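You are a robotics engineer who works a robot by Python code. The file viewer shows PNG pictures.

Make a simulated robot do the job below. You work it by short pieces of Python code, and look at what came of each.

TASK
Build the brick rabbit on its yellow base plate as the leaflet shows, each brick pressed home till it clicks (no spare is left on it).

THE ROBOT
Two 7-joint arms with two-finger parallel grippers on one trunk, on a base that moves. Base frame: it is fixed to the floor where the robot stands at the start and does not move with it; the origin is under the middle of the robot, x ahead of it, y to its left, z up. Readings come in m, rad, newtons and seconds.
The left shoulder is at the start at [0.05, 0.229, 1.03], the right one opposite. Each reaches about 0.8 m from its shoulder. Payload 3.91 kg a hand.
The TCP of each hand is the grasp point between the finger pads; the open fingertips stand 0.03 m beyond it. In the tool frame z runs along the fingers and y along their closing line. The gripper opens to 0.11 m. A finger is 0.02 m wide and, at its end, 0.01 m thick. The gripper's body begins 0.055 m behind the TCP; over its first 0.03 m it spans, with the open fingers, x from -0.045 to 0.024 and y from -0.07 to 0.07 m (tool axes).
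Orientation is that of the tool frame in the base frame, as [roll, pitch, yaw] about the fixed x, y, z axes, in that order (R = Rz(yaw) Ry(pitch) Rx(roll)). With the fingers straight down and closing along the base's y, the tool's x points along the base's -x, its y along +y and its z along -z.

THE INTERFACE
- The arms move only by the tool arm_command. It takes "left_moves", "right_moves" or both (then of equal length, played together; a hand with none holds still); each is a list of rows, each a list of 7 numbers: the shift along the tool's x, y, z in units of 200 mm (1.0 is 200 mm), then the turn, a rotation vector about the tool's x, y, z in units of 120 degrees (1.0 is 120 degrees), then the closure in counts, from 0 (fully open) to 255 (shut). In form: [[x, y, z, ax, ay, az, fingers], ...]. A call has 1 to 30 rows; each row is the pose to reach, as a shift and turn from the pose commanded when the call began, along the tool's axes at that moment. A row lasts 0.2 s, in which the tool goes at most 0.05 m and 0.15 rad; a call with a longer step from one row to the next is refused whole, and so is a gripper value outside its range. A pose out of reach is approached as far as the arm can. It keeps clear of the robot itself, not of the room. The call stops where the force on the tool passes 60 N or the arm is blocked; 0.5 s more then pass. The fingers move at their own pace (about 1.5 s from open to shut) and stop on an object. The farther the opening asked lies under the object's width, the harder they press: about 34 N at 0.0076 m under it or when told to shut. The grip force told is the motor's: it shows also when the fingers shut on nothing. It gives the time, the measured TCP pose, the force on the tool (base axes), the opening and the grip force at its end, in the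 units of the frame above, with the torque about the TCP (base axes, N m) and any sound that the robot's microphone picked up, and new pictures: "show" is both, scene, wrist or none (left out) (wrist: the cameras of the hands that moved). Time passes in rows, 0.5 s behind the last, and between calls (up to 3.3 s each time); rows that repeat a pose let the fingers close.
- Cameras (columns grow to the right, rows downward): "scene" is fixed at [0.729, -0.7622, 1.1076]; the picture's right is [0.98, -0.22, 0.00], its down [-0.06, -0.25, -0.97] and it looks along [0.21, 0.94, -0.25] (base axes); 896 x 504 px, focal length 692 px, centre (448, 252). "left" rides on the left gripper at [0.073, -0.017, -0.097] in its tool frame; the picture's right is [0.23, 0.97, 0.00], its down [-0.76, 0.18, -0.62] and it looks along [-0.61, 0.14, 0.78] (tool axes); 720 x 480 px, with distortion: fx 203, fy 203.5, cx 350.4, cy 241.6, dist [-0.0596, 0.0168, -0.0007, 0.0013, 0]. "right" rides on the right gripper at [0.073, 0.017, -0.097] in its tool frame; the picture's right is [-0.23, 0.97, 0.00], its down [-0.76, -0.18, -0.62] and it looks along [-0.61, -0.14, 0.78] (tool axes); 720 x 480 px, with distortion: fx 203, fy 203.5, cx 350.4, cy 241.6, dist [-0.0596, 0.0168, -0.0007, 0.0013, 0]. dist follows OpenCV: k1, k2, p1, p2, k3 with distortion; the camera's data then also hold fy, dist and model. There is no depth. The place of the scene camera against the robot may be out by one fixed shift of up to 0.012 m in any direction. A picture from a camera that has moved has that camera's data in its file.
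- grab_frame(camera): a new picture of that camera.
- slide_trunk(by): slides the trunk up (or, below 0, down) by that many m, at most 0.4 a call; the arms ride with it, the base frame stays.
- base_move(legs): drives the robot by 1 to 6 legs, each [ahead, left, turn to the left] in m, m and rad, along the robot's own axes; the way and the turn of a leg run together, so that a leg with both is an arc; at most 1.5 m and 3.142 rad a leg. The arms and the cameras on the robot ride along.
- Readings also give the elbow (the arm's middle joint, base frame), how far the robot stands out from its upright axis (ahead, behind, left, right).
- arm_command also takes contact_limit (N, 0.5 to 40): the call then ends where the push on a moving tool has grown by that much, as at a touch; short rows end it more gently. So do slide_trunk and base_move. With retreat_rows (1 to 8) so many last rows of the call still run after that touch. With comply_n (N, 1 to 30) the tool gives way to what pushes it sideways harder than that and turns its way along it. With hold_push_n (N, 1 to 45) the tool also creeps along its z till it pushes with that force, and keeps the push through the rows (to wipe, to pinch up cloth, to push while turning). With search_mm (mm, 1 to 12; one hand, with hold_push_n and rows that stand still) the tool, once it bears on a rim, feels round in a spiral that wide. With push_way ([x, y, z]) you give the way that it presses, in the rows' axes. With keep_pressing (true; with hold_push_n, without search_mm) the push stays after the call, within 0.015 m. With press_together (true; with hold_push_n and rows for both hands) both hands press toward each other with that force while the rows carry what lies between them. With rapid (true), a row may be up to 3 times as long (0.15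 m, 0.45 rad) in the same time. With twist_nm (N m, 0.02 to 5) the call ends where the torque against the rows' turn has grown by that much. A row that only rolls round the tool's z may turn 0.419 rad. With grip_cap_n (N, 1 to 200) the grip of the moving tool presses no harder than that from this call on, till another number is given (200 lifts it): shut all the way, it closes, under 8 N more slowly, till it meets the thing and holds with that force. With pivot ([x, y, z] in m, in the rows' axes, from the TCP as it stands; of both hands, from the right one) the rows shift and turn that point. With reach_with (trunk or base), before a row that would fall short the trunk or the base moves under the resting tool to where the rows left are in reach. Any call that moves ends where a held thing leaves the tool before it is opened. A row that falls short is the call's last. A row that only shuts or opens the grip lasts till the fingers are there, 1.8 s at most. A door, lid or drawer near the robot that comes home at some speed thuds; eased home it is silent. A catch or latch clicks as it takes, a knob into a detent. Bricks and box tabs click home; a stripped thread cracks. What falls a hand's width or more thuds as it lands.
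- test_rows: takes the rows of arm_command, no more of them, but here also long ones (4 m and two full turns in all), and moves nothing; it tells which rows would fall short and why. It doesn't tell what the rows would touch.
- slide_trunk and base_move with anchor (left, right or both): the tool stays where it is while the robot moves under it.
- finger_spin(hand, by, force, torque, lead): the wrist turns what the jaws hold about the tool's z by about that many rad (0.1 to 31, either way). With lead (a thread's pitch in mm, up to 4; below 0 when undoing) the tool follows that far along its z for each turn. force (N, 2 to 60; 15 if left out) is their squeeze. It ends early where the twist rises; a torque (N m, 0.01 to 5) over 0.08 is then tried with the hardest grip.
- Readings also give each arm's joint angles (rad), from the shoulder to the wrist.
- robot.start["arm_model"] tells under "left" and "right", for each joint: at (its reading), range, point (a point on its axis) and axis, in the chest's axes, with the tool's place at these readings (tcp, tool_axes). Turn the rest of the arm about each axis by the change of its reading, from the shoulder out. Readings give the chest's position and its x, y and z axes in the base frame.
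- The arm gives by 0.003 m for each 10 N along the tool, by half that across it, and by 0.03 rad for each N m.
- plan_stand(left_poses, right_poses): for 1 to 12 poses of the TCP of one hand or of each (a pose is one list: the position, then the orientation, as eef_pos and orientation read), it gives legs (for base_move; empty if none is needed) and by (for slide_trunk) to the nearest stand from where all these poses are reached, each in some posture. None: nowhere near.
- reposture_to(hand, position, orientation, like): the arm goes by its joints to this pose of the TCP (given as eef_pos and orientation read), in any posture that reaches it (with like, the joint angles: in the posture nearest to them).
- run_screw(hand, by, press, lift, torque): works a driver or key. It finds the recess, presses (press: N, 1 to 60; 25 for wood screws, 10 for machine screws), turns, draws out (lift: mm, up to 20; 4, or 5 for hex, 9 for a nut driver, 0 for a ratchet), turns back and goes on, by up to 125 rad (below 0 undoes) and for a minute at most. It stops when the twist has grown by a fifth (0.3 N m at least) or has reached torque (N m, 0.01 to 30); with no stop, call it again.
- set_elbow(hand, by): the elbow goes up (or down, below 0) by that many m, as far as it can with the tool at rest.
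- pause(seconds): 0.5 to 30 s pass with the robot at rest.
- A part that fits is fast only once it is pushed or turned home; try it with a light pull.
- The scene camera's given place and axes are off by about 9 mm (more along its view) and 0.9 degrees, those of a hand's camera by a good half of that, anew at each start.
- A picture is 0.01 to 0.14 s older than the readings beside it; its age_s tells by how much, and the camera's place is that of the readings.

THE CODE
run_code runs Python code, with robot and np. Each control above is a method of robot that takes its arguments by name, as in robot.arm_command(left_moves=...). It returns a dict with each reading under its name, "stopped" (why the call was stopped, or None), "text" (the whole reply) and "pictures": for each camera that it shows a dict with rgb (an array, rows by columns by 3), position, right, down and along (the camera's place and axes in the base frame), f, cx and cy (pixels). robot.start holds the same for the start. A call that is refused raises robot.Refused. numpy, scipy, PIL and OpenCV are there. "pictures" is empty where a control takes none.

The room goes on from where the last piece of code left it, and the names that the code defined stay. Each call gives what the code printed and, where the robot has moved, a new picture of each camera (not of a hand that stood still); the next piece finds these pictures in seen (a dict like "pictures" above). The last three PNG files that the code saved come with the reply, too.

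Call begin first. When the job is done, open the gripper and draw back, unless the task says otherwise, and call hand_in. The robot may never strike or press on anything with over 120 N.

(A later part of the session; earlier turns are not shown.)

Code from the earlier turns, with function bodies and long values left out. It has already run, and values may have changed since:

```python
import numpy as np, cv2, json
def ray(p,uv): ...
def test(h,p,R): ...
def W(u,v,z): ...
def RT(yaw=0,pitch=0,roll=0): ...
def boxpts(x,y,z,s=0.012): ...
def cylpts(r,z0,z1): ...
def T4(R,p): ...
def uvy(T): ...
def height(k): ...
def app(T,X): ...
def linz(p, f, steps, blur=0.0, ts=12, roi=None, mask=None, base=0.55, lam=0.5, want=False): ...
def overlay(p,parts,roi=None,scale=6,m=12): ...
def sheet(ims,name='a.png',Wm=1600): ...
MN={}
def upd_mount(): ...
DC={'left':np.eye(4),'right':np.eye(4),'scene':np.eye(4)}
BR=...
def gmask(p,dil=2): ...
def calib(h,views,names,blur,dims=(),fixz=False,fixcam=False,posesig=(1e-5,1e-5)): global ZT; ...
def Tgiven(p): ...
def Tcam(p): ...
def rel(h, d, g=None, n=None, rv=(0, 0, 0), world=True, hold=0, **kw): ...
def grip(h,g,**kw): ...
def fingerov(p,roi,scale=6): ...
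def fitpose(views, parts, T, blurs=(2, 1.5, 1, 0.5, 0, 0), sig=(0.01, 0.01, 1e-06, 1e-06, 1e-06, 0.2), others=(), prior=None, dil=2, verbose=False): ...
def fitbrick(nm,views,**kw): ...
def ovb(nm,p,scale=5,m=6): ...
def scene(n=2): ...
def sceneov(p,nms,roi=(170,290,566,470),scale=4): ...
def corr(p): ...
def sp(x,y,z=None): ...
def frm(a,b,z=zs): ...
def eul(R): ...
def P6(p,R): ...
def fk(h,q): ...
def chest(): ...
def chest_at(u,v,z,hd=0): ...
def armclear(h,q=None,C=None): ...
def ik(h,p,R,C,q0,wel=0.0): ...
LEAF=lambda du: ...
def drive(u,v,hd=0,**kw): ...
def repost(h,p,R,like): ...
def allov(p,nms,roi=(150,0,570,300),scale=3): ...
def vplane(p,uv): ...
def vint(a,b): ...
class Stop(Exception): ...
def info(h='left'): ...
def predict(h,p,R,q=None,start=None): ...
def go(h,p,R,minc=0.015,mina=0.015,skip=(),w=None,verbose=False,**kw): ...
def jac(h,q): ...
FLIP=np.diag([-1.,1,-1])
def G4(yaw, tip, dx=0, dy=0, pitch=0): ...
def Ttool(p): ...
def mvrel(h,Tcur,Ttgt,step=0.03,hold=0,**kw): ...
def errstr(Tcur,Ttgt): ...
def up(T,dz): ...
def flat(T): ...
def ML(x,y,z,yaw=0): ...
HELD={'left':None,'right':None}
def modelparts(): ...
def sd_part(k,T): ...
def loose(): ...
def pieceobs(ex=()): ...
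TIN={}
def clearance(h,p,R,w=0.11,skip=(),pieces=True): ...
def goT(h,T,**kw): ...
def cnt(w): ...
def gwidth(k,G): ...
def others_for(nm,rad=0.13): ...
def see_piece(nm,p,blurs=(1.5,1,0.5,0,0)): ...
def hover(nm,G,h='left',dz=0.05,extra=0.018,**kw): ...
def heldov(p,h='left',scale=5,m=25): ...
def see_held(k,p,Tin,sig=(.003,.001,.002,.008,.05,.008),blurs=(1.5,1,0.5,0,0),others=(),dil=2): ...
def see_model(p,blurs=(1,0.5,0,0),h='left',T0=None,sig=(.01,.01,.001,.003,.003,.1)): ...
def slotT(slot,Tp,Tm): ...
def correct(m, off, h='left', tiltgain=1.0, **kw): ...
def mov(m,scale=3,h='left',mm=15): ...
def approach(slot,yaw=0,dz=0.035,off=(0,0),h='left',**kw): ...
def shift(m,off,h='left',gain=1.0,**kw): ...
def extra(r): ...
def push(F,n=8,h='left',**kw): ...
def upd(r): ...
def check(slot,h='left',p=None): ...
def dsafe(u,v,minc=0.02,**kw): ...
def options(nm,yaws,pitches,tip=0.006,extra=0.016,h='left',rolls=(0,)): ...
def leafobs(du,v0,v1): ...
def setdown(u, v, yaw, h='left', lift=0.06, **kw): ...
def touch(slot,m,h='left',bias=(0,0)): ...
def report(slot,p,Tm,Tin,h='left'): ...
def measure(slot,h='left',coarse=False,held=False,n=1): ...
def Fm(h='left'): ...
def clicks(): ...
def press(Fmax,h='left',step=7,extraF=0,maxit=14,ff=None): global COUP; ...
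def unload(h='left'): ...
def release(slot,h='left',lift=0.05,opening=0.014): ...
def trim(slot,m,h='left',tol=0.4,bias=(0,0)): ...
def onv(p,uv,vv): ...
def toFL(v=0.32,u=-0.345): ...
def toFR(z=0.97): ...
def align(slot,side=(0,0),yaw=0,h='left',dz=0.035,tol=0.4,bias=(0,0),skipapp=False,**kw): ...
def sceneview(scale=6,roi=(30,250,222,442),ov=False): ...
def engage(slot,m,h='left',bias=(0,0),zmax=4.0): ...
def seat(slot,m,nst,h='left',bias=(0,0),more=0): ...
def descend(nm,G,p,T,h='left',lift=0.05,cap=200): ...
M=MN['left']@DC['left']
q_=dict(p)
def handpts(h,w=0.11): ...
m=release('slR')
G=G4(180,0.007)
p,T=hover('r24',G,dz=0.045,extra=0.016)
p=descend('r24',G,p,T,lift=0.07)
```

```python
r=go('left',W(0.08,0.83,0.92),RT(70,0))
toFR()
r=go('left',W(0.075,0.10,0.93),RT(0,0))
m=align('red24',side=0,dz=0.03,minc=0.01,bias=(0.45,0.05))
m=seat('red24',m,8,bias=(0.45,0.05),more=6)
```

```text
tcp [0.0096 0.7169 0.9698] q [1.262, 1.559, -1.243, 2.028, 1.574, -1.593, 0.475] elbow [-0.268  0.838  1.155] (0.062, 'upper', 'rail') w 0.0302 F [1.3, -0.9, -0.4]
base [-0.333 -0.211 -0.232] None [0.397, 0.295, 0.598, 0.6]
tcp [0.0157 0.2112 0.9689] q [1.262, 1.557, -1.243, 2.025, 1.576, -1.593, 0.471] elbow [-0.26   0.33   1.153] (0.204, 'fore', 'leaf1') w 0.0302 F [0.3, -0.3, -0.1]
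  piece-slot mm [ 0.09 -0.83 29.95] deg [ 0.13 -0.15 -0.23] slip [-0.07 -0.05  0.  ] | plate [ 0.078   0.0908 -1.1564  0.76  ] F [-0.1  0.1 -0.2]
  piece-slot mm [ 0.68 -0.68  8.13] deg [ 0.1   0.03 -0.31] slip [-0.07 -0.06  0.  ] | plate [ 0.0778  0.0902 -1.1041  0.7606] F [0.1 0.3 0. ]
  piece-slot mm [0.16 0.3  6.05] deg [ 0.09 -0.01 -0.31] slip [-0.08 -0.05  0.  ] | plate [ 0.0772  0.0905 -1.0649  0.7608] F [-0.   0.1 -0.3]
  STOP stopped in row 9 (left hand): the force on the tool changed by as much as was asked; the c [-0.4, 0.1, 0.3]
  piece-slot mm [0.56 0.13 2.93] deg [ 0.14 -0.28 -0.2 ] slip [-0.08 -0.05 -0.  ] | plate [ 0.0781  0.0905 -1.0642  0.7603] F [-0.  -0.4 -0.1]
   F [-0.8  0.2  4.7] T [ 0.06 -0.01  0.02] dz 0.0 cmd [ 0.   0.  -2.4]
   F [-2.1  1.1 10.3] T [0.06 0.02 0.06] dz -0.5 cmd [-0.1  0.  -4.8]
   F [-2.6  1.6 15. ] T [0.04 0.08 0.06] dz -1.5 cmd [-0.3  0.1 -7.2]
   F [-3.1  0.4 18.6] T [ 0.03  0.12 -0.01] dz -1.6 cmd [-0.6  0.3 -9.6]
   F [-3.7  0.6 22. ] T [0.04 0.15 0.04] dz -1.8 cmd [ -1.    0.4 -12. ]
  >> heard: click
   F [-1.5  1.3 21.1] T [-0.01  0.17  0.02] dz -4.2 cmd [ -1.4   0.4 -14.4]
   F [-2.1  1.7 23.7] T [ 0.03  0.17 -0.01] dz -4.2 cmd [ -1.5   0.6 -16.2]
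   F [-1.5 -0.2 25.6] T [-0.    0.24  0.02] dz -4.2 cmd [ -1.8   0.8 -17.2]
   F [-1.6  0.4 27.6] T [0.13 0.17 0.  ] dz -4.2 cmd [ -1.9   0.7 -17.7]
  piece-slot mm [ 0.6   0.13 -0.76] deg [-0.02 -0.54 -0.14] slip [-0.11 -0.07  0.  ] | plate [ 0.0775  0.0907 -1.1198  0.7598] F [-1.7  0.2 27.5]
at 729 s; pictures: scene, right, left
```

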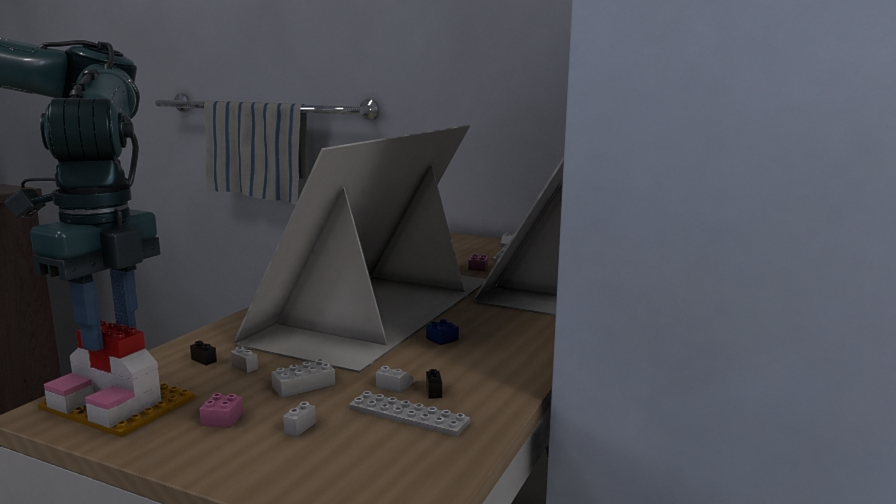

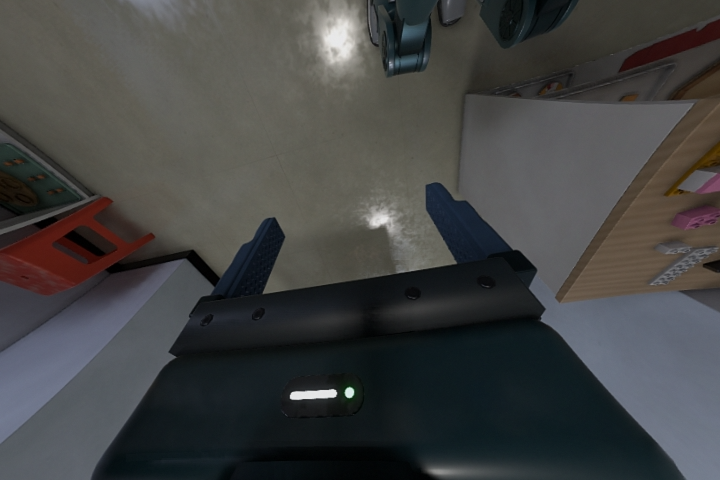

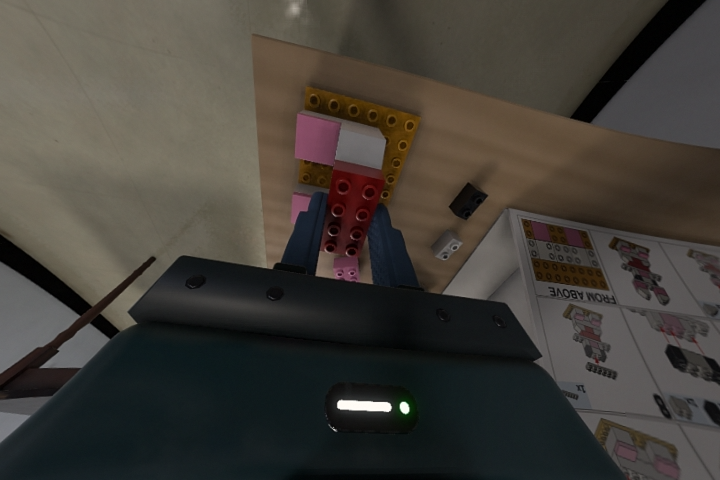

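```python
m=release('red24')
r=go('left',W(0.05,0.08,0.96),RT(0,0))
dsafe(-0.33,-0.36);dsafe(-0.04,-0.36);info()
options('wp28',(0,),(0,),tip=0.0015,extra=0.012)
G=G4(0,0.0013)
p,T=hover('wp28',G,dz=0.05,extra=0.012);info()
p=descend('wp28',G,p,T,lift=0.06);info()
sheet([heldov(p,scale=3)])
```

```text
unloaded [ 0.8 -0.4  2. ]
  opened 0.0464 [-0.2, -0.2, -0.1]
  seated check red24 mm [ 0.55  0.26 -1.25] deg [0.65 0.55 0.11] plate [ 0.0764  0.091  -1.3621  0.7609]
base [-0.326 -0.36  -0.175] None [0.434, 0.295, 0.576, 0.599]
base [-0.041 -0.355 -0.175] None [0.436, 0.295, 0.575, 0.599]
tcp [ 0.3426 -0.0653  0.96  ] q [1.253, 1.182, -1.222, 2.086, 1.499, -1.676, 0.881] elbow [0.135 0.154 1.121] (0.111, 'upper', 'leaf1') w 0.0464 F [0.0, 1.0, 0.4]
wp28 yaw 0 (-1) pitch 0 (0.0099, 'f', 'k12b') (0.0865, 'body', 'table') (0.036, 'fore', 'leaf1') [ 0.97  1.28 -1.35  1.22  1.53 -1.18 -0.08] every row is in reach
grasp clearance (0.0097, 'f', 'k12b')
wp28 was [ 0.373   0.2037 -0.6197  0.76  ] now [ 0.371   0.2054 -0.5295  0.7604]
tcp [0.3705 0.2045 0.8399] q [0.988, 1.342, -1.25, 1.309, 1.513, -1.3, -0.054] elbow [0.082 0.173 1.115] (0.041, 'fore', 'leaf1') w 0.0442 F [-0.2, 0.3, 0.4]
  pick err d(mm) [ 0.12  1.1  -8.63] rot(deg) [ 0.09 -0.13  0.23] z 0.7603
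  pick err d(mm) [-0.53 -0.35  0.52] rot(deg) [ 0.12 -0.04 -0.23] z 0.7603
  gripped 0.0307 34.2 [0.3, 0.4, 0.4]
  in hand pre mm [-0.51  0.    0.41] deg [0. 0. 0.]
  in hand zfix mm [-0.39 -0.11  0.41] deg [-0.    0.   -0.28]
  in hand free mm [-0.54 -0.08  0.7 ] deg [ 0.48  0.17 -0.23]
tcp [0.3716 0.2053 0.852 ] q [1.068, 1.358, -1.314, 1.321, 1.529, -1.314, -0.052] elbow [0.083 0.173 1.114] (0.042, 'fore', 'leaf1') w 0.0307 F [-0.6, 0.3, -0.1]
at 751 s; pictures: scene, right, left, a.png
```

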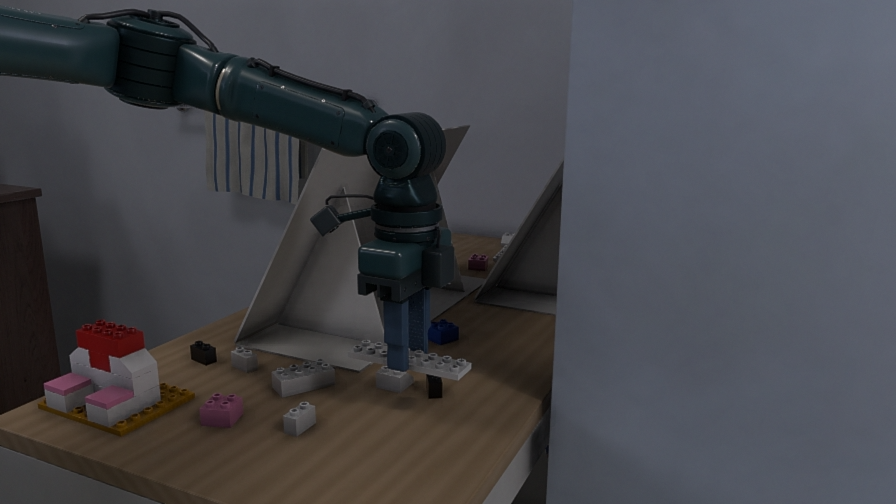

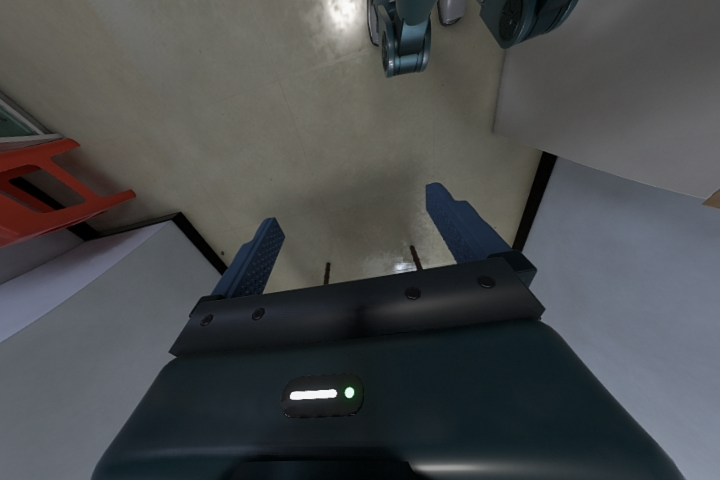

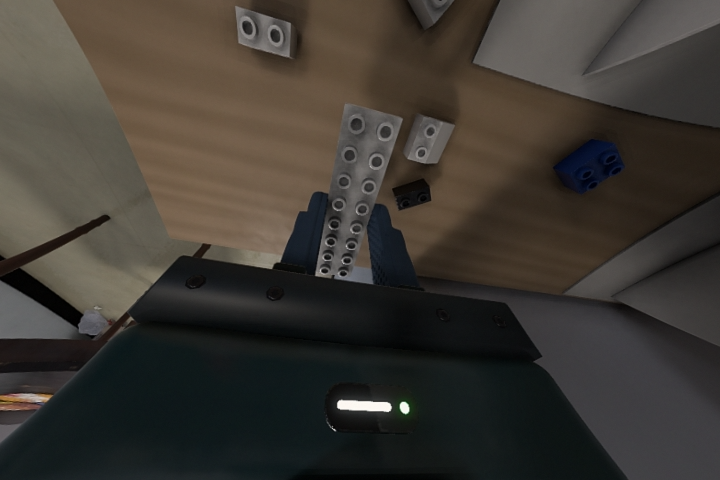

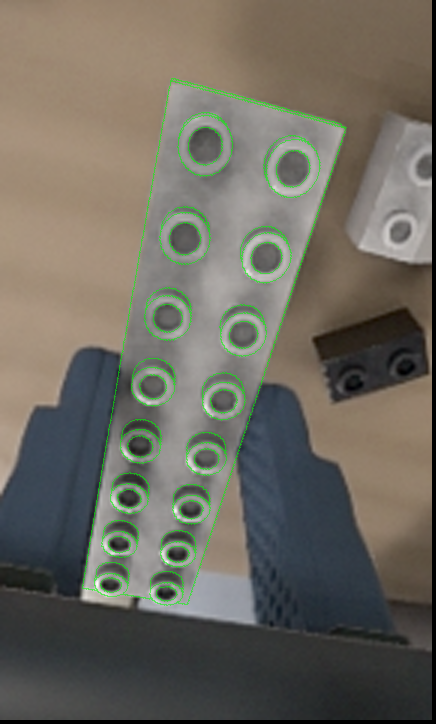

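```python
r=go('left',W(0.36,0.03,0.95),RT(0,0))
dsafe(-0.335,-0.355);dsafe(-0.335,-0.21);info()
m=align('p28',side=0,dz=0.03,minc=0.01,bias=(0.3,0.05))
sheet([mov(m,3)])
```

```text
base [-0.336 -0.358 -0.232] None [0.45, 0.295, 0.59, 0.599]
base [-0.337 -0.216 -0.404] None [0.45, 0.295, 0.589, 0.6]
tcp [0.0669 0.1724 0.9489] q [1.264, 1.337, -1.26, 1.904, 1.506, -1.602, 0.546] elbow [-0.198  0.317  1.13 ] (0.169, 'fore', 'leaf1') w 0.0307 F [0.0, 1.0, -0.3]
  piece-slot mm [-1.41  2.21 28.61] deg [-0.24 -0.12 -0.  ] slip [ 0.   -0.02  0.  ] | plate [ 0.0764  0.0919 -1.3245  0.7616] F [ 0.1  0.  -0. ]
  piece-slot mm [-0.2  -0.19  8.25] deg [ 0.46  0.15 -0.09] slip [ 0.   -0.01  0.  ] | plate [ 0.0758  0.0914 -1.2797  0.7603] F [-0.4  0.3 -0.1]
  piece-slot mm [-0.2  -0.2   8.38] deg [ 0.11 -0.07 -0.07] slip [ 0.   -0.01  0.  ] | plate [ 0.0763  0.0905 -1.3277  0.761 ] F [-0.4 -0.   0.1]
  piece-slot mm [ 1.12 -0.82  6.44] deg [ 0.22 -0.06 -0.06] slip [ 0.01 -0.01  0.  ] | plate [ 0.0758  0.0905 -1.3473  0.76  ] F [ 0.  -0.2 -0.2]
  piece-slot mm [0.65 0.56 6.26] deg [-0.02 -0.07 -0.08] slip [ 0.   -0.02  0.  ] | plate [ 0.0769  0.0916 -1.2545  0.76  ] F [-0.4  0.2  0.2]
  piece-slot mm [-0.25 -0.17  6.38] deg [ 0.08 -0.02 -0.08] slip [ 0.01 -0.01  0.  ] | plate [ 0.0765  0.0915 -1.349   0.7605] F [ 0.4  0.3 -0.1]
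  piece-slot mm [0.66 0.53 5.34] deg [-0.07 -0.04 -0.14] slip [ 0.   -0.02  0.  ] | plate [ 0.0762  0.0912 -1.1626  0.7597] F [-0.2  0.2 -0.1]
at 766 s; pictures: scene, right, left, a.png
```

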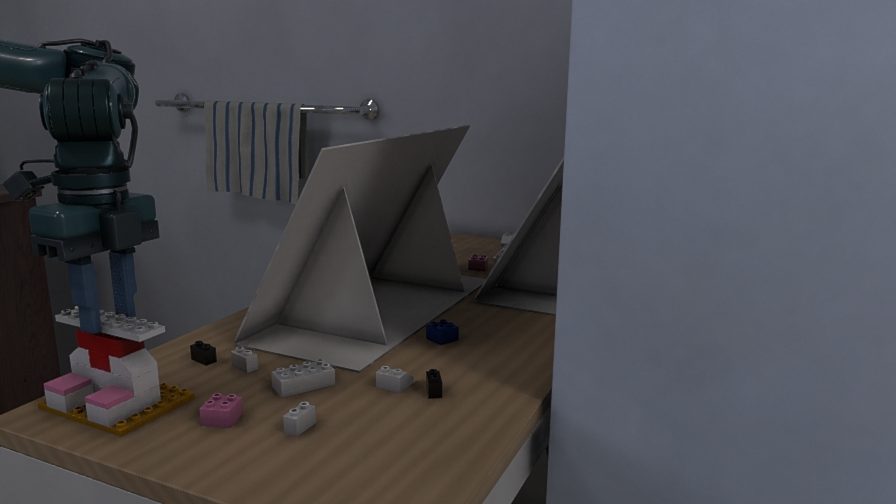

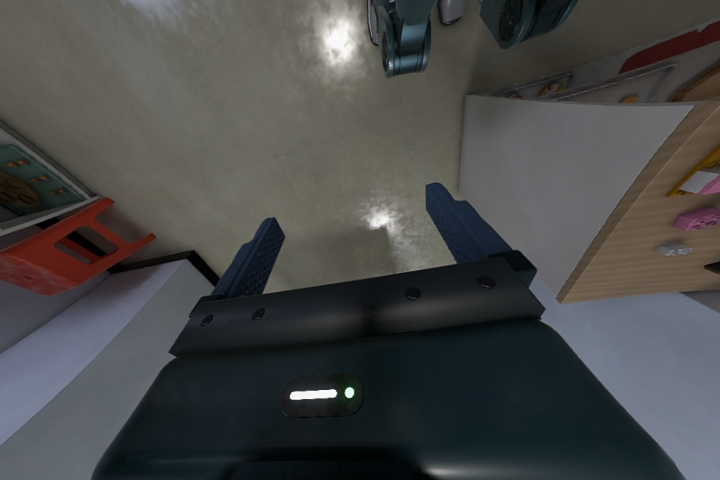

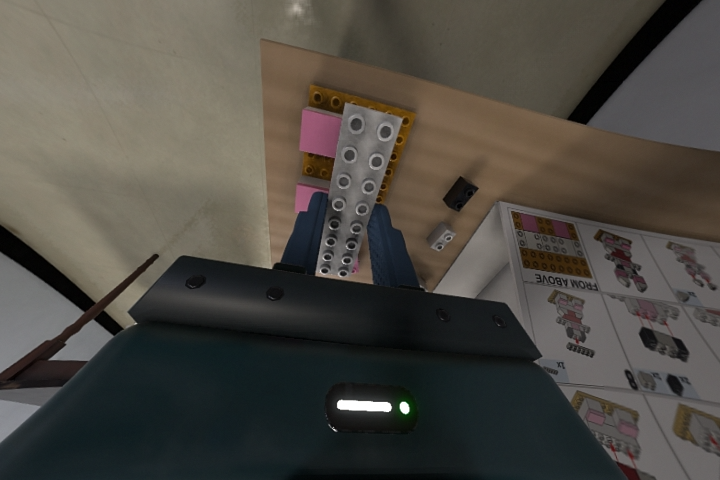

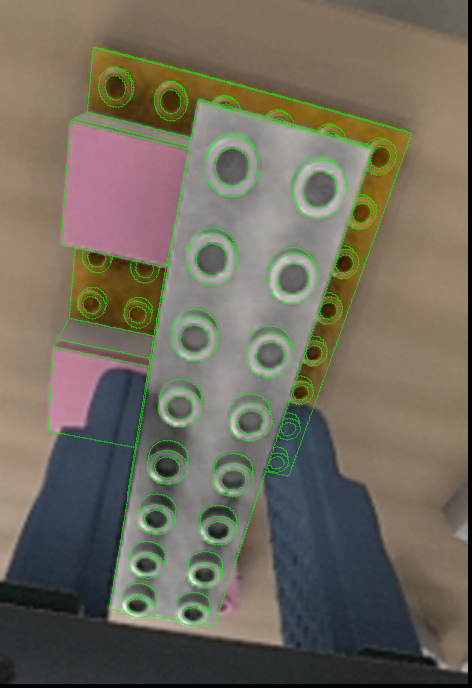

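```python
m=seat('p28',m,8,bias=(0.3,0.05),more=3)
m=release('p28');sheet([sceneview(4,(20,298,212,442))])
```

```text
STOP stopped in row 7 (left hand): the force on the tool changed by as much as was asked; the c [0.0, 0.2, 0.0]
  piece-slot mm [-0.    0.3   3.69] deg [-0.12 -0.21 -0.17] slip [ 0.   -0.02  0.  ] | plate [ 0.0774  0.0912 -1.143   0.7607] F [ 0.2 -0.1  0.2]
   F [-0.8  0.5  4.2] T [-0.01  0.03  0.01] dz -0.5 cmd [ 0.   0.  -2.4]
   F [-1.5 -0.1  9.6] T [0.02 0.08 0.02] dz -0.8 cmd [-0.1  0.1 -4.8]
   F [ 0.1  1.  13.6] T [ 0.03 -0.02 -0.04] dz -0.9 cmd [-0.2  0.  -7.2]
   F [-0.9  0.7 17.6] T [ 0.05  0.04 -0.02] dz -1.0 cmd [-0.2  0.2 -9.6]
  >> heard: click
   F [-2.4  0.6 19.6] T [0.03 0.07 0.  ] dz -4.3 cmd [ -0.3   0.2 -12. ]
   F [-0.4  1.2 19.9] T [ 0.02  0.13 -0.02] dz -4.3 cmd [ -0.6   0.3 -12.9]
   F [-0.3  1.1 20. ] T [ 0.02  0.12 -0.03] dz -4.3 cmd [ -0.6   0.4 -13.7]
   F [-1.   1.3 21.8] T [0.07 0.14 0.01] dz -4.4 cmd [ -0.7   0.5 -14.5]
  piece-slot mm [0.11 0.22 0.47] deg [-0.23 -0.34 -0.22] slip [-0.04  0.    0.  ] | plate [ 0.0773  0.0913 -1.0831  0.7598] F [-1.   1.7 22.1]
   unloaded [ 0.2 -1.   2.5]
  opened 0.0454 [-0.3, 0.4, 0.4]
  seated check p28 mm [-0.01  0.09 -0.15] deg [ 0.45 -0.6  -0.04] plate [ 0.0758  0.0914 -1.3017  0.761 ]
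at 786 s; pictures: scene, left, a.png
```

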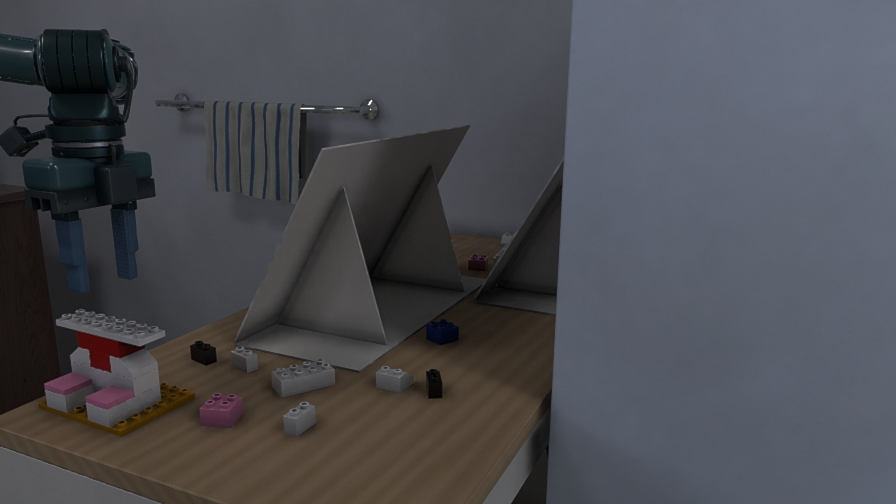

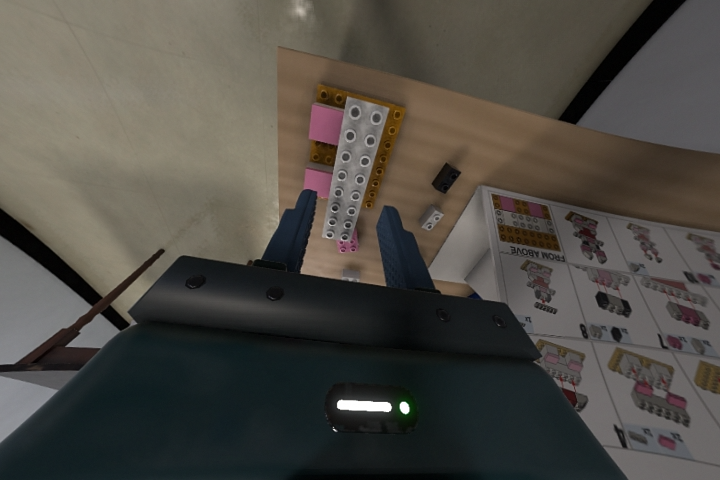

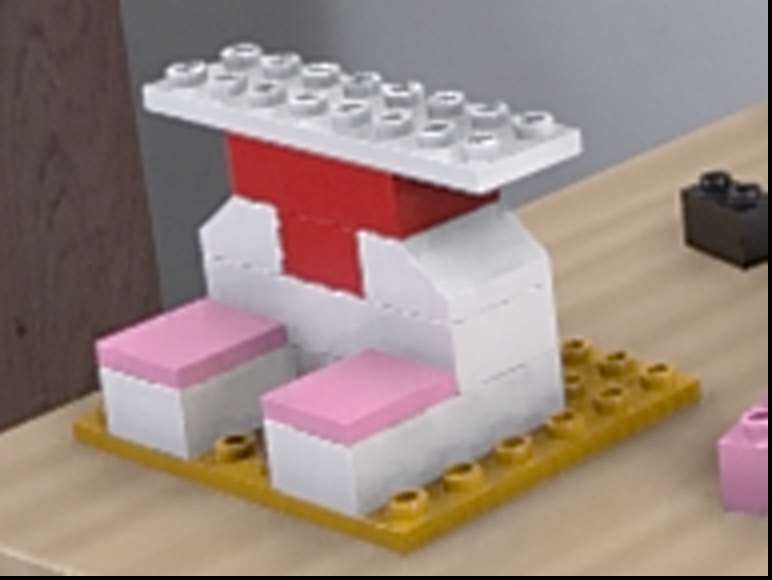

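```python
options('p22a',(0,-90),(0,),tip=0.007)
G=G4(0,0.007)
r=go('left',W(0.205,0.11,0.93),RT(18,0))
p,T=hover('p22a',G,dz=0.05,extra=0.016)
p=descend('p22a',G,p,T,lift=0.13);info()
m=align('nose',side=0,dz=0.03,minc=0.01,bias=(0.3,0.05))
m=seat('nose',m,4,bias=(0.3,0.05));m=release('nose')
```

```text
p22a yaw 0 (18) pitch 0 (0.023, 'cam', 'model11') (0.092, 'body', 'table') (0.097, 'fore', 'leaf1') [ 1.11  0.76 -1.33  1.2   1.29 -1.38  0.75] every row is in reach
p22a yaw -90 (-72) pitch 0 (0.0032, 'body', 'model11') (0.0543, 'cam', 'leaf1') (0.097, 'fore', 'leaf1') [ 1.15  0.76 -1.4   1.2   1.33 -1.35 -0.81] every row is in reach
grasp clearance (0.023, 'cam', 'model11')
p22a was [ 0.2034  0.1125 18.3824  0.76  ] now [ 0.2034  0.1132 18.1917  0.7604]
  pick err d(mm) [-0.18  0.33 -7.75] rot(deg) [-0.17  0.15 -0.15] z 0.7598
  pick err d(mm) [-0.26 -0.27 -0.27] rot(deg) [-0.16  0.13 -0.02] z 0.7603
  gripped 0.0305 33.6 [0.1, 0.4, -0.1]
  in hand pre mm [-0.44  0.   -0.4 ] deg [0. 0. 0.]
  in hand zfix mm [-0.35 -0.05 -0.4 ] deg [ 0.    0.   -0.33]
  in hand free mm [-0.36  0.04 -0.43] deg [ 0.22  0.08 -0.26]
tcp [0.2036 0.1138 0.927 ] q [1.304, 0.834, -1.258, 1.353, 1.368, -1.637, 0.805] elbow [-0.072  0.237  1.099] (0.125, 'fore', 'leaf1') w 0.0303 F [-1.0, -0.3, -0.4]
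  piece-slot mm [-1.46 -0.69 29.62] deg [0.49 0.8  0.16] slip [-0.01  0.04  0.  ] | plate [ 0.077   0.0899 -1.3998  0.7615] F [-0.4  0.  -0. ]
  piece-slot mm [-0.7   0.05  8.06] deg [-0.6  -0.52 -0.22] slip [-0.01  0.03  0.  ] | plate [ 0.0769  0.0907 -1.3258  0.7612] F [-0.  -0.1  0.2]
  piece-slot mm [0.37 0.43 5.9 ] deg [-0.72 -0.28 -0.19] slip [-0.    0.03  0.  ] | plate [ 0.0772  0.0912 -1.3107  0.7604] F [-0.2  0.  -0.1]
  STOP stopped in row 9 (left hand): the force on the tool changed by as much as was asked; the c [-0.4, 0.0, 0.5]
  piece-slot mm [0.66 0.17 2.5 ] deg [-0.62 -0.58 -0.13] slip [-0.    0.03 -0.  ] | plate [ 0.0771  0.0912 -1.4092  0.7605] F [0.4 0.  0.1]
   F [-0.2  0.7  4.4] T [0.02 0.   0.02] dz 0.0 cmd [ 0.   0.  -1.8]
   F [-1.1  0.3  6.1] T [0.05 0.04 0.02] dz -0.1 cmd [ 0.   0.  -3.6]
   F [-1.8  0.9  9.8] T [0.   0.08 0.01] dz -0.5 cmd [-0.1  0.  -5.4]
  >> heard: click
   F [-1.6  0.6  9.6] T [ 0.    0.06 -0.01] dz -1.5 cmd [-0.3  0.1 -7.2]
  piece-slot mm [ 0.56  0.17 -0.51] deg [-0.61 -0.94 -0.11] slip [0.01 0.04 0.  ] | plate [ 0.0762  0.0916 -1.4511  0.7612] F [-1.8  0.3  9.4]
   unloaded [-0.4 -0.3  2.5]
  opened 0.0465 [-0.2, -0.2, -1.4]
  seated check nose mm [0.18 0.19 0.44] deg [ 0.31 -0.87  0.05] plate [ 0.077   0.091  -1.4707  0.761 ]
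at 814 s; pictures: scene, left
```

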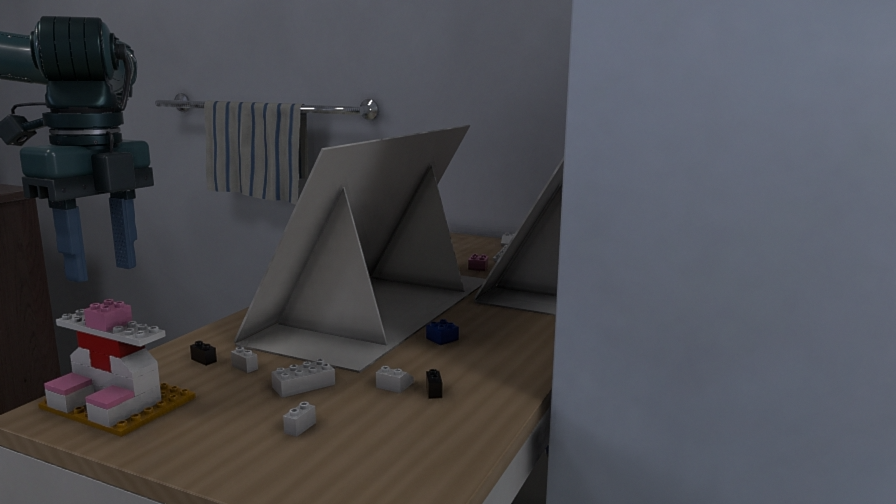

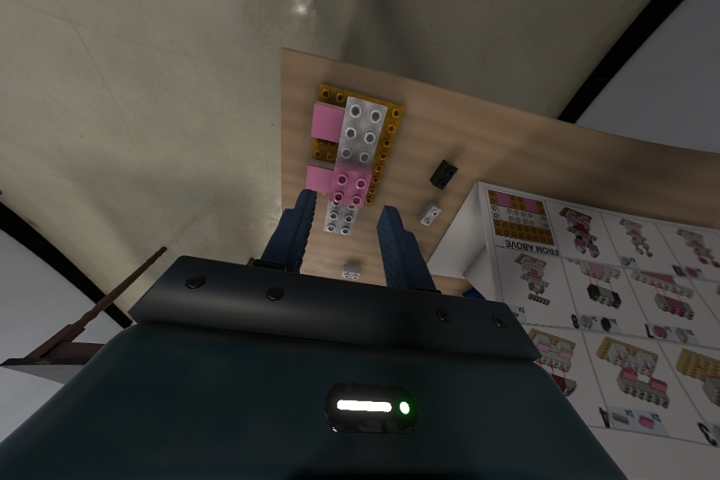

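```python
def gcheck(nm,G,extra=0.014,h='left'):
    T=BR[nm][2]@G;w=gwidth(BR[nm][0],G)+extra
    print(nm,'toolyaw %.0f'%uvy(T@T4(FLIP,[0,0,0]))[2],clearance(h,T[:3,3],T[:3,:3],w,skip=(nm,('f','table'))),clearance(h,up(T,0.05)[:3,3],T[:3,:3],w,skip=(nm,)),predict(h,T[:3,3],T[:3,:3])[0],test(h,T[:3,3],T[:3,:3])[:50])
gcheck('w12a',G4(90,0.007,dy=-0.0045));gcheck('w12a',G4(90,0.007,dy=-0.0045,pitch=10))
gcheck('w12b',G4(-90,0.007,dy=-0.0045))
gcheck('k12a',G4(90,0.007,dy=-0.0045));gcheck('k12a',G4(-90,0.007,dy=0.0045))
```

```text
w12a toolyaw 76 (-0.0008, 'body', 'leaf1') (0.0064, 'body', 'leaf1') (0.028, 'fore', 'leaf1') every row is in reach
w12a toolyaw 76 (0.0031, 'cam', 'model11') (0.0218, 'body', 'leaf1') (0.06, 'fore', 'leaf1') every row is in reach
w12b toolyaw -1 (0.048, 'f', 'w24b') (0.057, 'f', 'table') (0.085, 'fore', 'leaf1') every row is in reach
k12a toolyaw 79 (0.0038, 'cam', 'model12') (0.0344, 'f', 'w12a') (0.074, 'fore', 'leaf1') every row is in reach
k12a toolyaw -101 (0.0065, 'f', 'w12a') (0.034, 'f', 'w12a') (0.069, 'fore', 'leaf1') every row is in reach
at 814 s; pictures: scene
```

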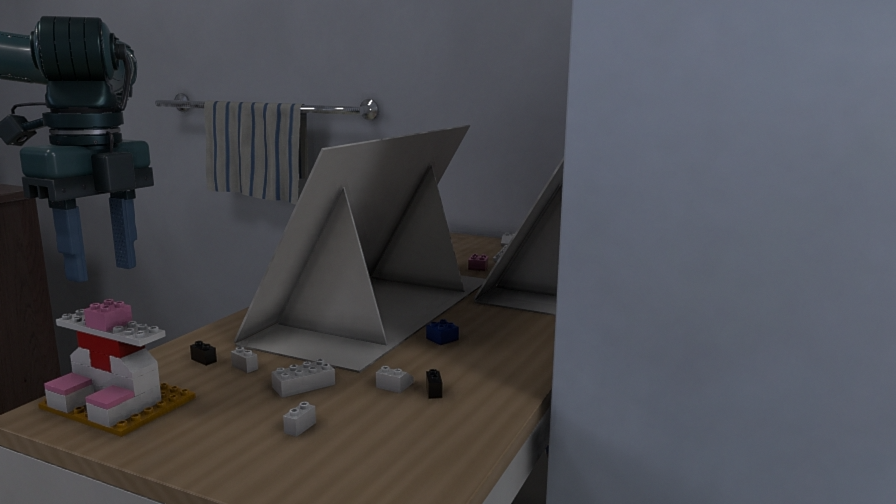

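```python
for tip in(0.007,0.010):
  for pi in (4,6,8): print(tip,pi,end=' ');gcheck('w12a',G4(90,tip,dy=-0.005,pitch=pi),extra=0.012)
```

```text
0.007 4 w12a toolyaw 76 (0.0055, 'body', 'leaf1') (0.0129, 'body', 'leaf1') (0.041, 'fore', 'leaf1') every row is in reach
0.007 6 w12a toolyaw 76 (0.0053, 'cam', 'model12') (0.0159, 'body', 'leaf1') (0.047, 'fore', 'leaf1') every row is in reach
0.007 8 w12a toolyaw 76 (0.0039, 'cam', 'model12') (0.019, 'body', 'leaf1') (0.053, 'fore', 'leaf1') every row is in reach
0.01 4 w12a toolyaw 76 (0.0057, 'body', 'leaf1') (0.0129, 'body', 'leaf1') (0.042, 'fore', 'leaf1') every row is in reach
0.01 6 w12a toolyaw 76 (0.0053, 'cam', 'model12') (0.016, 'body', 'leaf1') (0.048, 'fore', 'leaf1') every row is in reach
0.01 8 w12a toolyaw 76 (0.0042, 'cam', 'model12') (0.0192, 'body', 'leaf1') (0.054, 'fore', 'leaf1') every row is in reach
at 814 s; pictures: scene
```

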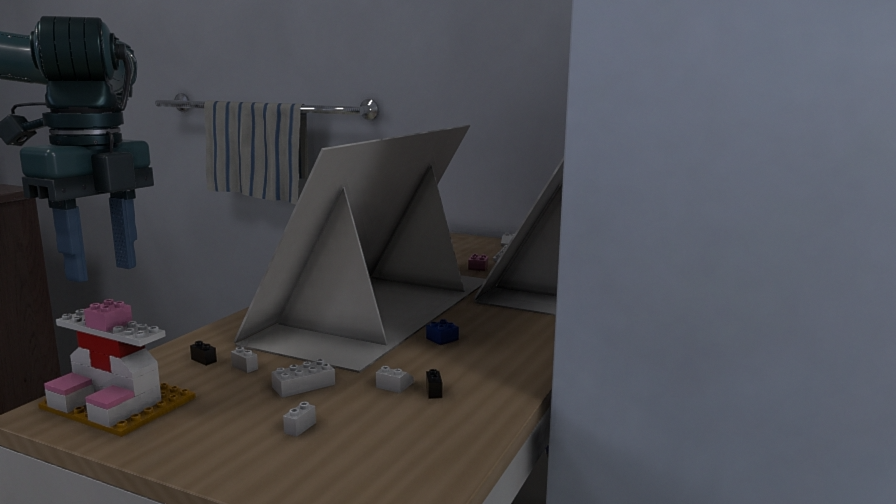

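```python
G=G4(90,0.008,dy=-0.005,pitch=6)
r=go('left',W(0.13,0.19,0.96),RT(76,6))
p,T=hover('w12a',G,dz=0.05,extra=0.012,minc=0.008,contact_limit=5);info()
sv=sceneview(3,(100,200,340,400));sheet([sv,ovb('w12a',p,4,20)])
```

```text
grasp clearance (0.0053, 'cam', 'model12')
w12a was [  0.1357   0.2237 -14.1827   0.76  ] now [  0.1358   0.222  -13.9692   0.7606]
tcp [0.1313 0.2142 0.8472] q [1.086, 1.134, -1.283, 1.538, 1.276, -1.428, 1.728] elbow [-0.152  0.29   1.089] (0.065, 'fore', 'leaf1') w 0.0445 F [-0.4, 0.5, -0.2]
at 822 s; pictures: scene, left, a.png
```

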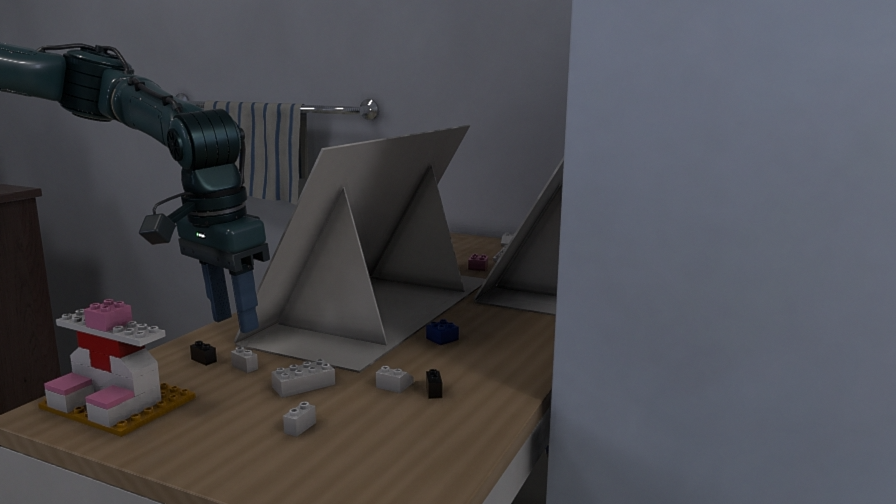

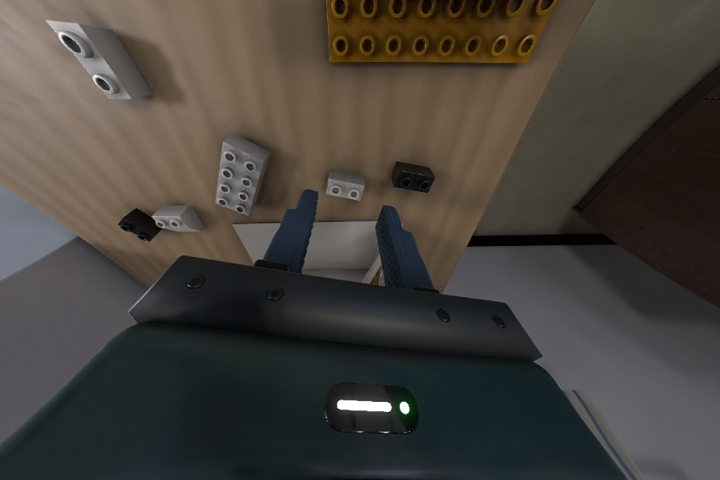

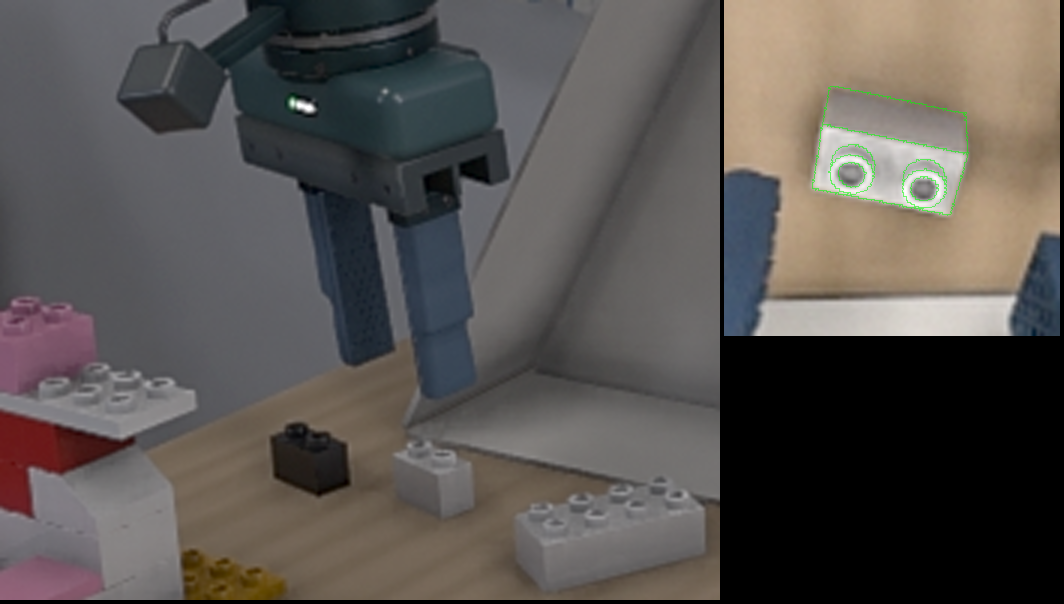

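```python
p=descend('w12a',G,p,T,lift=0.05);info();hv=heldov(p,scale=4)
r=go('left',W(0.125,0.20,0.95),RT(76,6),minc=0.008)
r=go('left',W(0.05,0.10,0.95),RT(0,6))
m=align('chL',side=-1,dz=0.04,minc=0.008,bias=(0.2,0.05))
sheet([hv,mov(m,3)])
```

```text
pick err d(mm) [-0.7   0.73 -8.35] rot(deg) [ 0.03  0.22 -0.31] z 0.7597
  pick err d(mm) [-0.09 -0.22 -0.07] rot(deg) [ 0.08  0.17 -0.57] z 0.7597
  gripped 0.0304 33.8 [0.0, -0.7, 0.3]
  in hand pre mm [-0.   -0.23  0.04] deg [0. 0. 0.]
  in hand zfix mm [-0.03 -0.46  0.02] deg [-0.   -0.02  0.15]
  in hand free mm [-0.06 -0.47 -0.23] deg [-0.58  0.03  0.18]
tcp [0.1345 0.2164 0.8483] q [1.07, 1.126, -1.253, 1.524, 1.265, -1.44, 1.717] elbow [-0.153  0.29   1.086] (0.063, 'fore', 'leaf1') w 0.0304 F [0.5, -0.1, -0.9]
  piece-slot mm [-3.95  0.19 39.24] deg [ 0.48  0.96 -0.02] slip [-0.08 -0.02  0.  ] | plate [ 0.0776  0.09   -1.5762  0.7607] F [-0.2  0.5  0.2]
  piece-slot mm [-2.5   0.48  8.14] deg [-0.18 -0.9  -0.33] slip [-0.12 -0.05 -0.  ] | plate [ 0.0774  0.0903 -1.3261  0.7607] F [ 0.5  0.  -0.1]
  piece-slot mm [-1.31  0.11  7.03] deg [-0.02 -0.25  0.14] slip [-0.11 -0.06  0.  ] | plate [ 0.0772  0.0909 -1.2193  0.761 ] F [-0.2 -0.3 -0.2]
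  piece-slot mm [-0.06 -0.47  6.03] deg [ 0.13 -0.28  0.22] slip [-0.11 -0.05 -0.  ] | plate [ 0.0765  0.0905 -1.2999  0.7607] F [-0.1 -0.  -0. ]
  piece-slot mm [0.56 0.1  6.03] deg [ 0.09 -0.28  0.1 ] slip [-0.1  -0.05  0.  ] | plate [ 0.0762  0.0904 -1.2078  0.7603] F [-0.5 -0.1 -0.2]
at 839 s; pictures: scene, left, a.png
```

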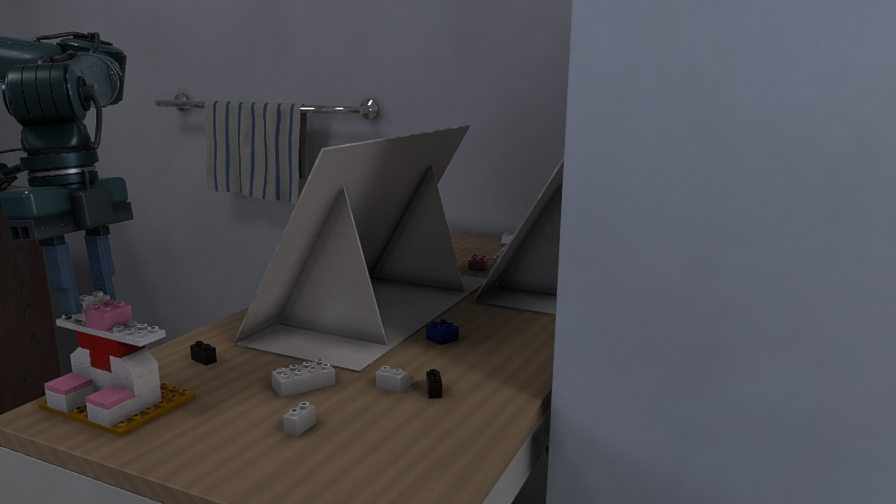

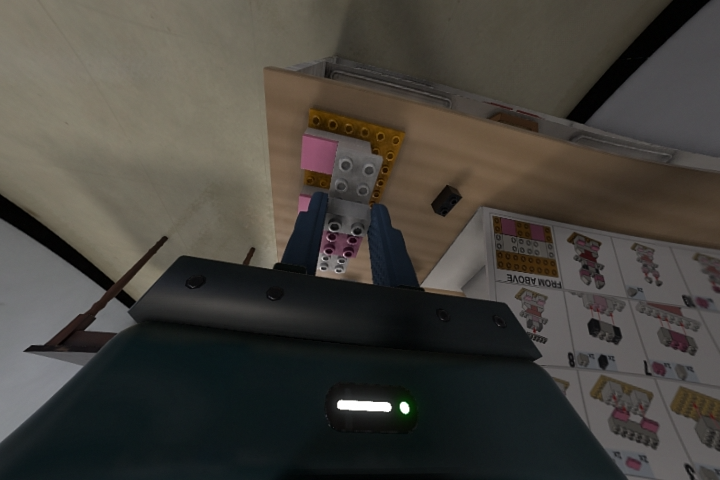

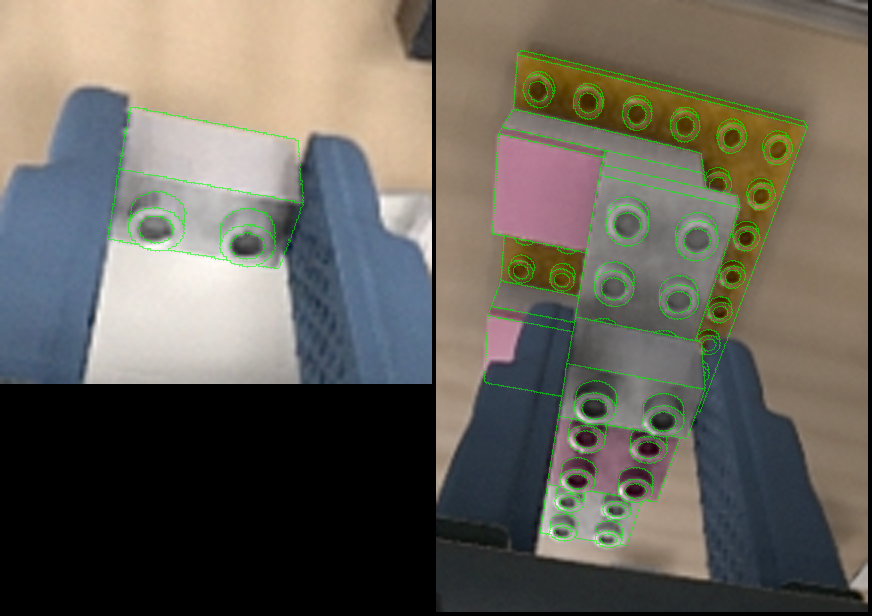

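```python
m=seat('chL',m,2,bias=(0.2,0.05));m=release('chL')
G=G4(-90,0.007,dy=-0.0045)
r=go('left',W(0.28,0.13,0.96),RT(0,0))
p,T=hover('w12b',G,dz=0.05,extra=0.014)
p=descend('w12b',G,p,T,lift=0.15);info()
m=align('chR',side=1,dz=0.04,minc=0.008,bias=(0.3,0.05))
sheet([mov(m,3)])
```

```text
STOP stopped in row 9 (left hand): the force on the tool changed by as much as was asked; the c [0.2, 1.2, -0.1]
  piece-slot mm [0.45 0.25 2.27] deg [-0.   -0.05  0.06] slip [-0.07 -0.04  0.  ] | plate [ 0.0769  0.0908 -1.1423  0.7605] F [-0.3 -0.2  0.2]
   F [-0.3  0.1  2.9] T [ 0.01  0.01 -0.01] dz 0.0 cmd [ 0.   0.  -1.5]
   F [-0.7  0.4  5.1] T [ 0.03 -0.02 -0.01] dz -1.2 cmd [ 0.  0. -3.]
  >> heard: click
   F [-0.6  0.2  5.3] T [ 0.   -0.04 -0.01] dz -2.9 cmd [-0.1  0.  -4.5]
  piece-slot mm [ 0.9   0.21 -0.67] deg [-0.17  0.49  0.08] slip [-0.03 -0.05  0.  ] | plate [ 0.0769  0.0914 -1.2298  0.7612] F [-0.4  0.1  4.5]
   unloaded [ 0.1 -0.1  2.5]
  opened 0.0463 [-0.2, -0.3, -0.6]
  seated check chL mm [-0.17 -0.13  0.3 ] deg [0.13 2.71 0.12] plate [ 0.0772  0.0902 -1.3668  0.7614]
grasp clearance (0.048, 'f', 'w24b')
w12b was [ 0.2848  0.1344 89.3121  0.76  ] now [ 0.2838  0.1348 89.3912  0.7596]
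  pick err d(mm) [-0.17 -0.38 -8.64] rot(deg) [-0.05  0.2  -0.13] z 0.7603
  pick err d(mm) [ 0.48 -0.23 -0.13] rot(deg) [ 0.25 -0.19  0.11] z 0.7605
  gripped 0.0304 34.2 [-0.1, 0.0, -0.6]
  in hand pre mm [ 0.   -0.61 -0.32] deg [0. 0. 0.]
  in hand zfix mm [-0.12 -0.67 -0.32] deg [-0.    0.   -0.09]
  in hand free mm [-0.29 -0.54  0.3 ] deg [-0.67  0.18 -0.15]
tcp [0.2907 0.1341 0.9475] q [1.435, 0.506, -1.215, 0.66, 1.272, -1.653, 0.11] elbow [-0.01  0.15  1.12] (0.12, 'fore', 'leaf1') w 0.0304 F [0.2, -0.1, 0.6]
  piece-slot mm [ 1.96 -0.36 38.25] deg [-0.12  0.1   0.02] slip [-0.   -0.03  0.  ] | plate [ 0.0775  0.0906 -1.4272  0.7607] F [0.1 0.3 0.1]
  piece-slot mm [ 2.59 -0.2   8.04] deg [-0.02  0.11 -0.  ] slip [ 0.02 -0.    0.  ] | plate [ 0.0776  0.0917 -1.4383  0.7612] F [-0.   0.   0.2]
  piece-slot mm [ 0.27 -0.19  5.96] deg [-0.08  0.08 -0.03] slip [-0.02  0.    0.  ] | plate [ 0.0779  0.0918 -1.4122  0.7603] F [-0.2  0.1  0.1]
at 865 s; pictures: scene, left, a.png
```

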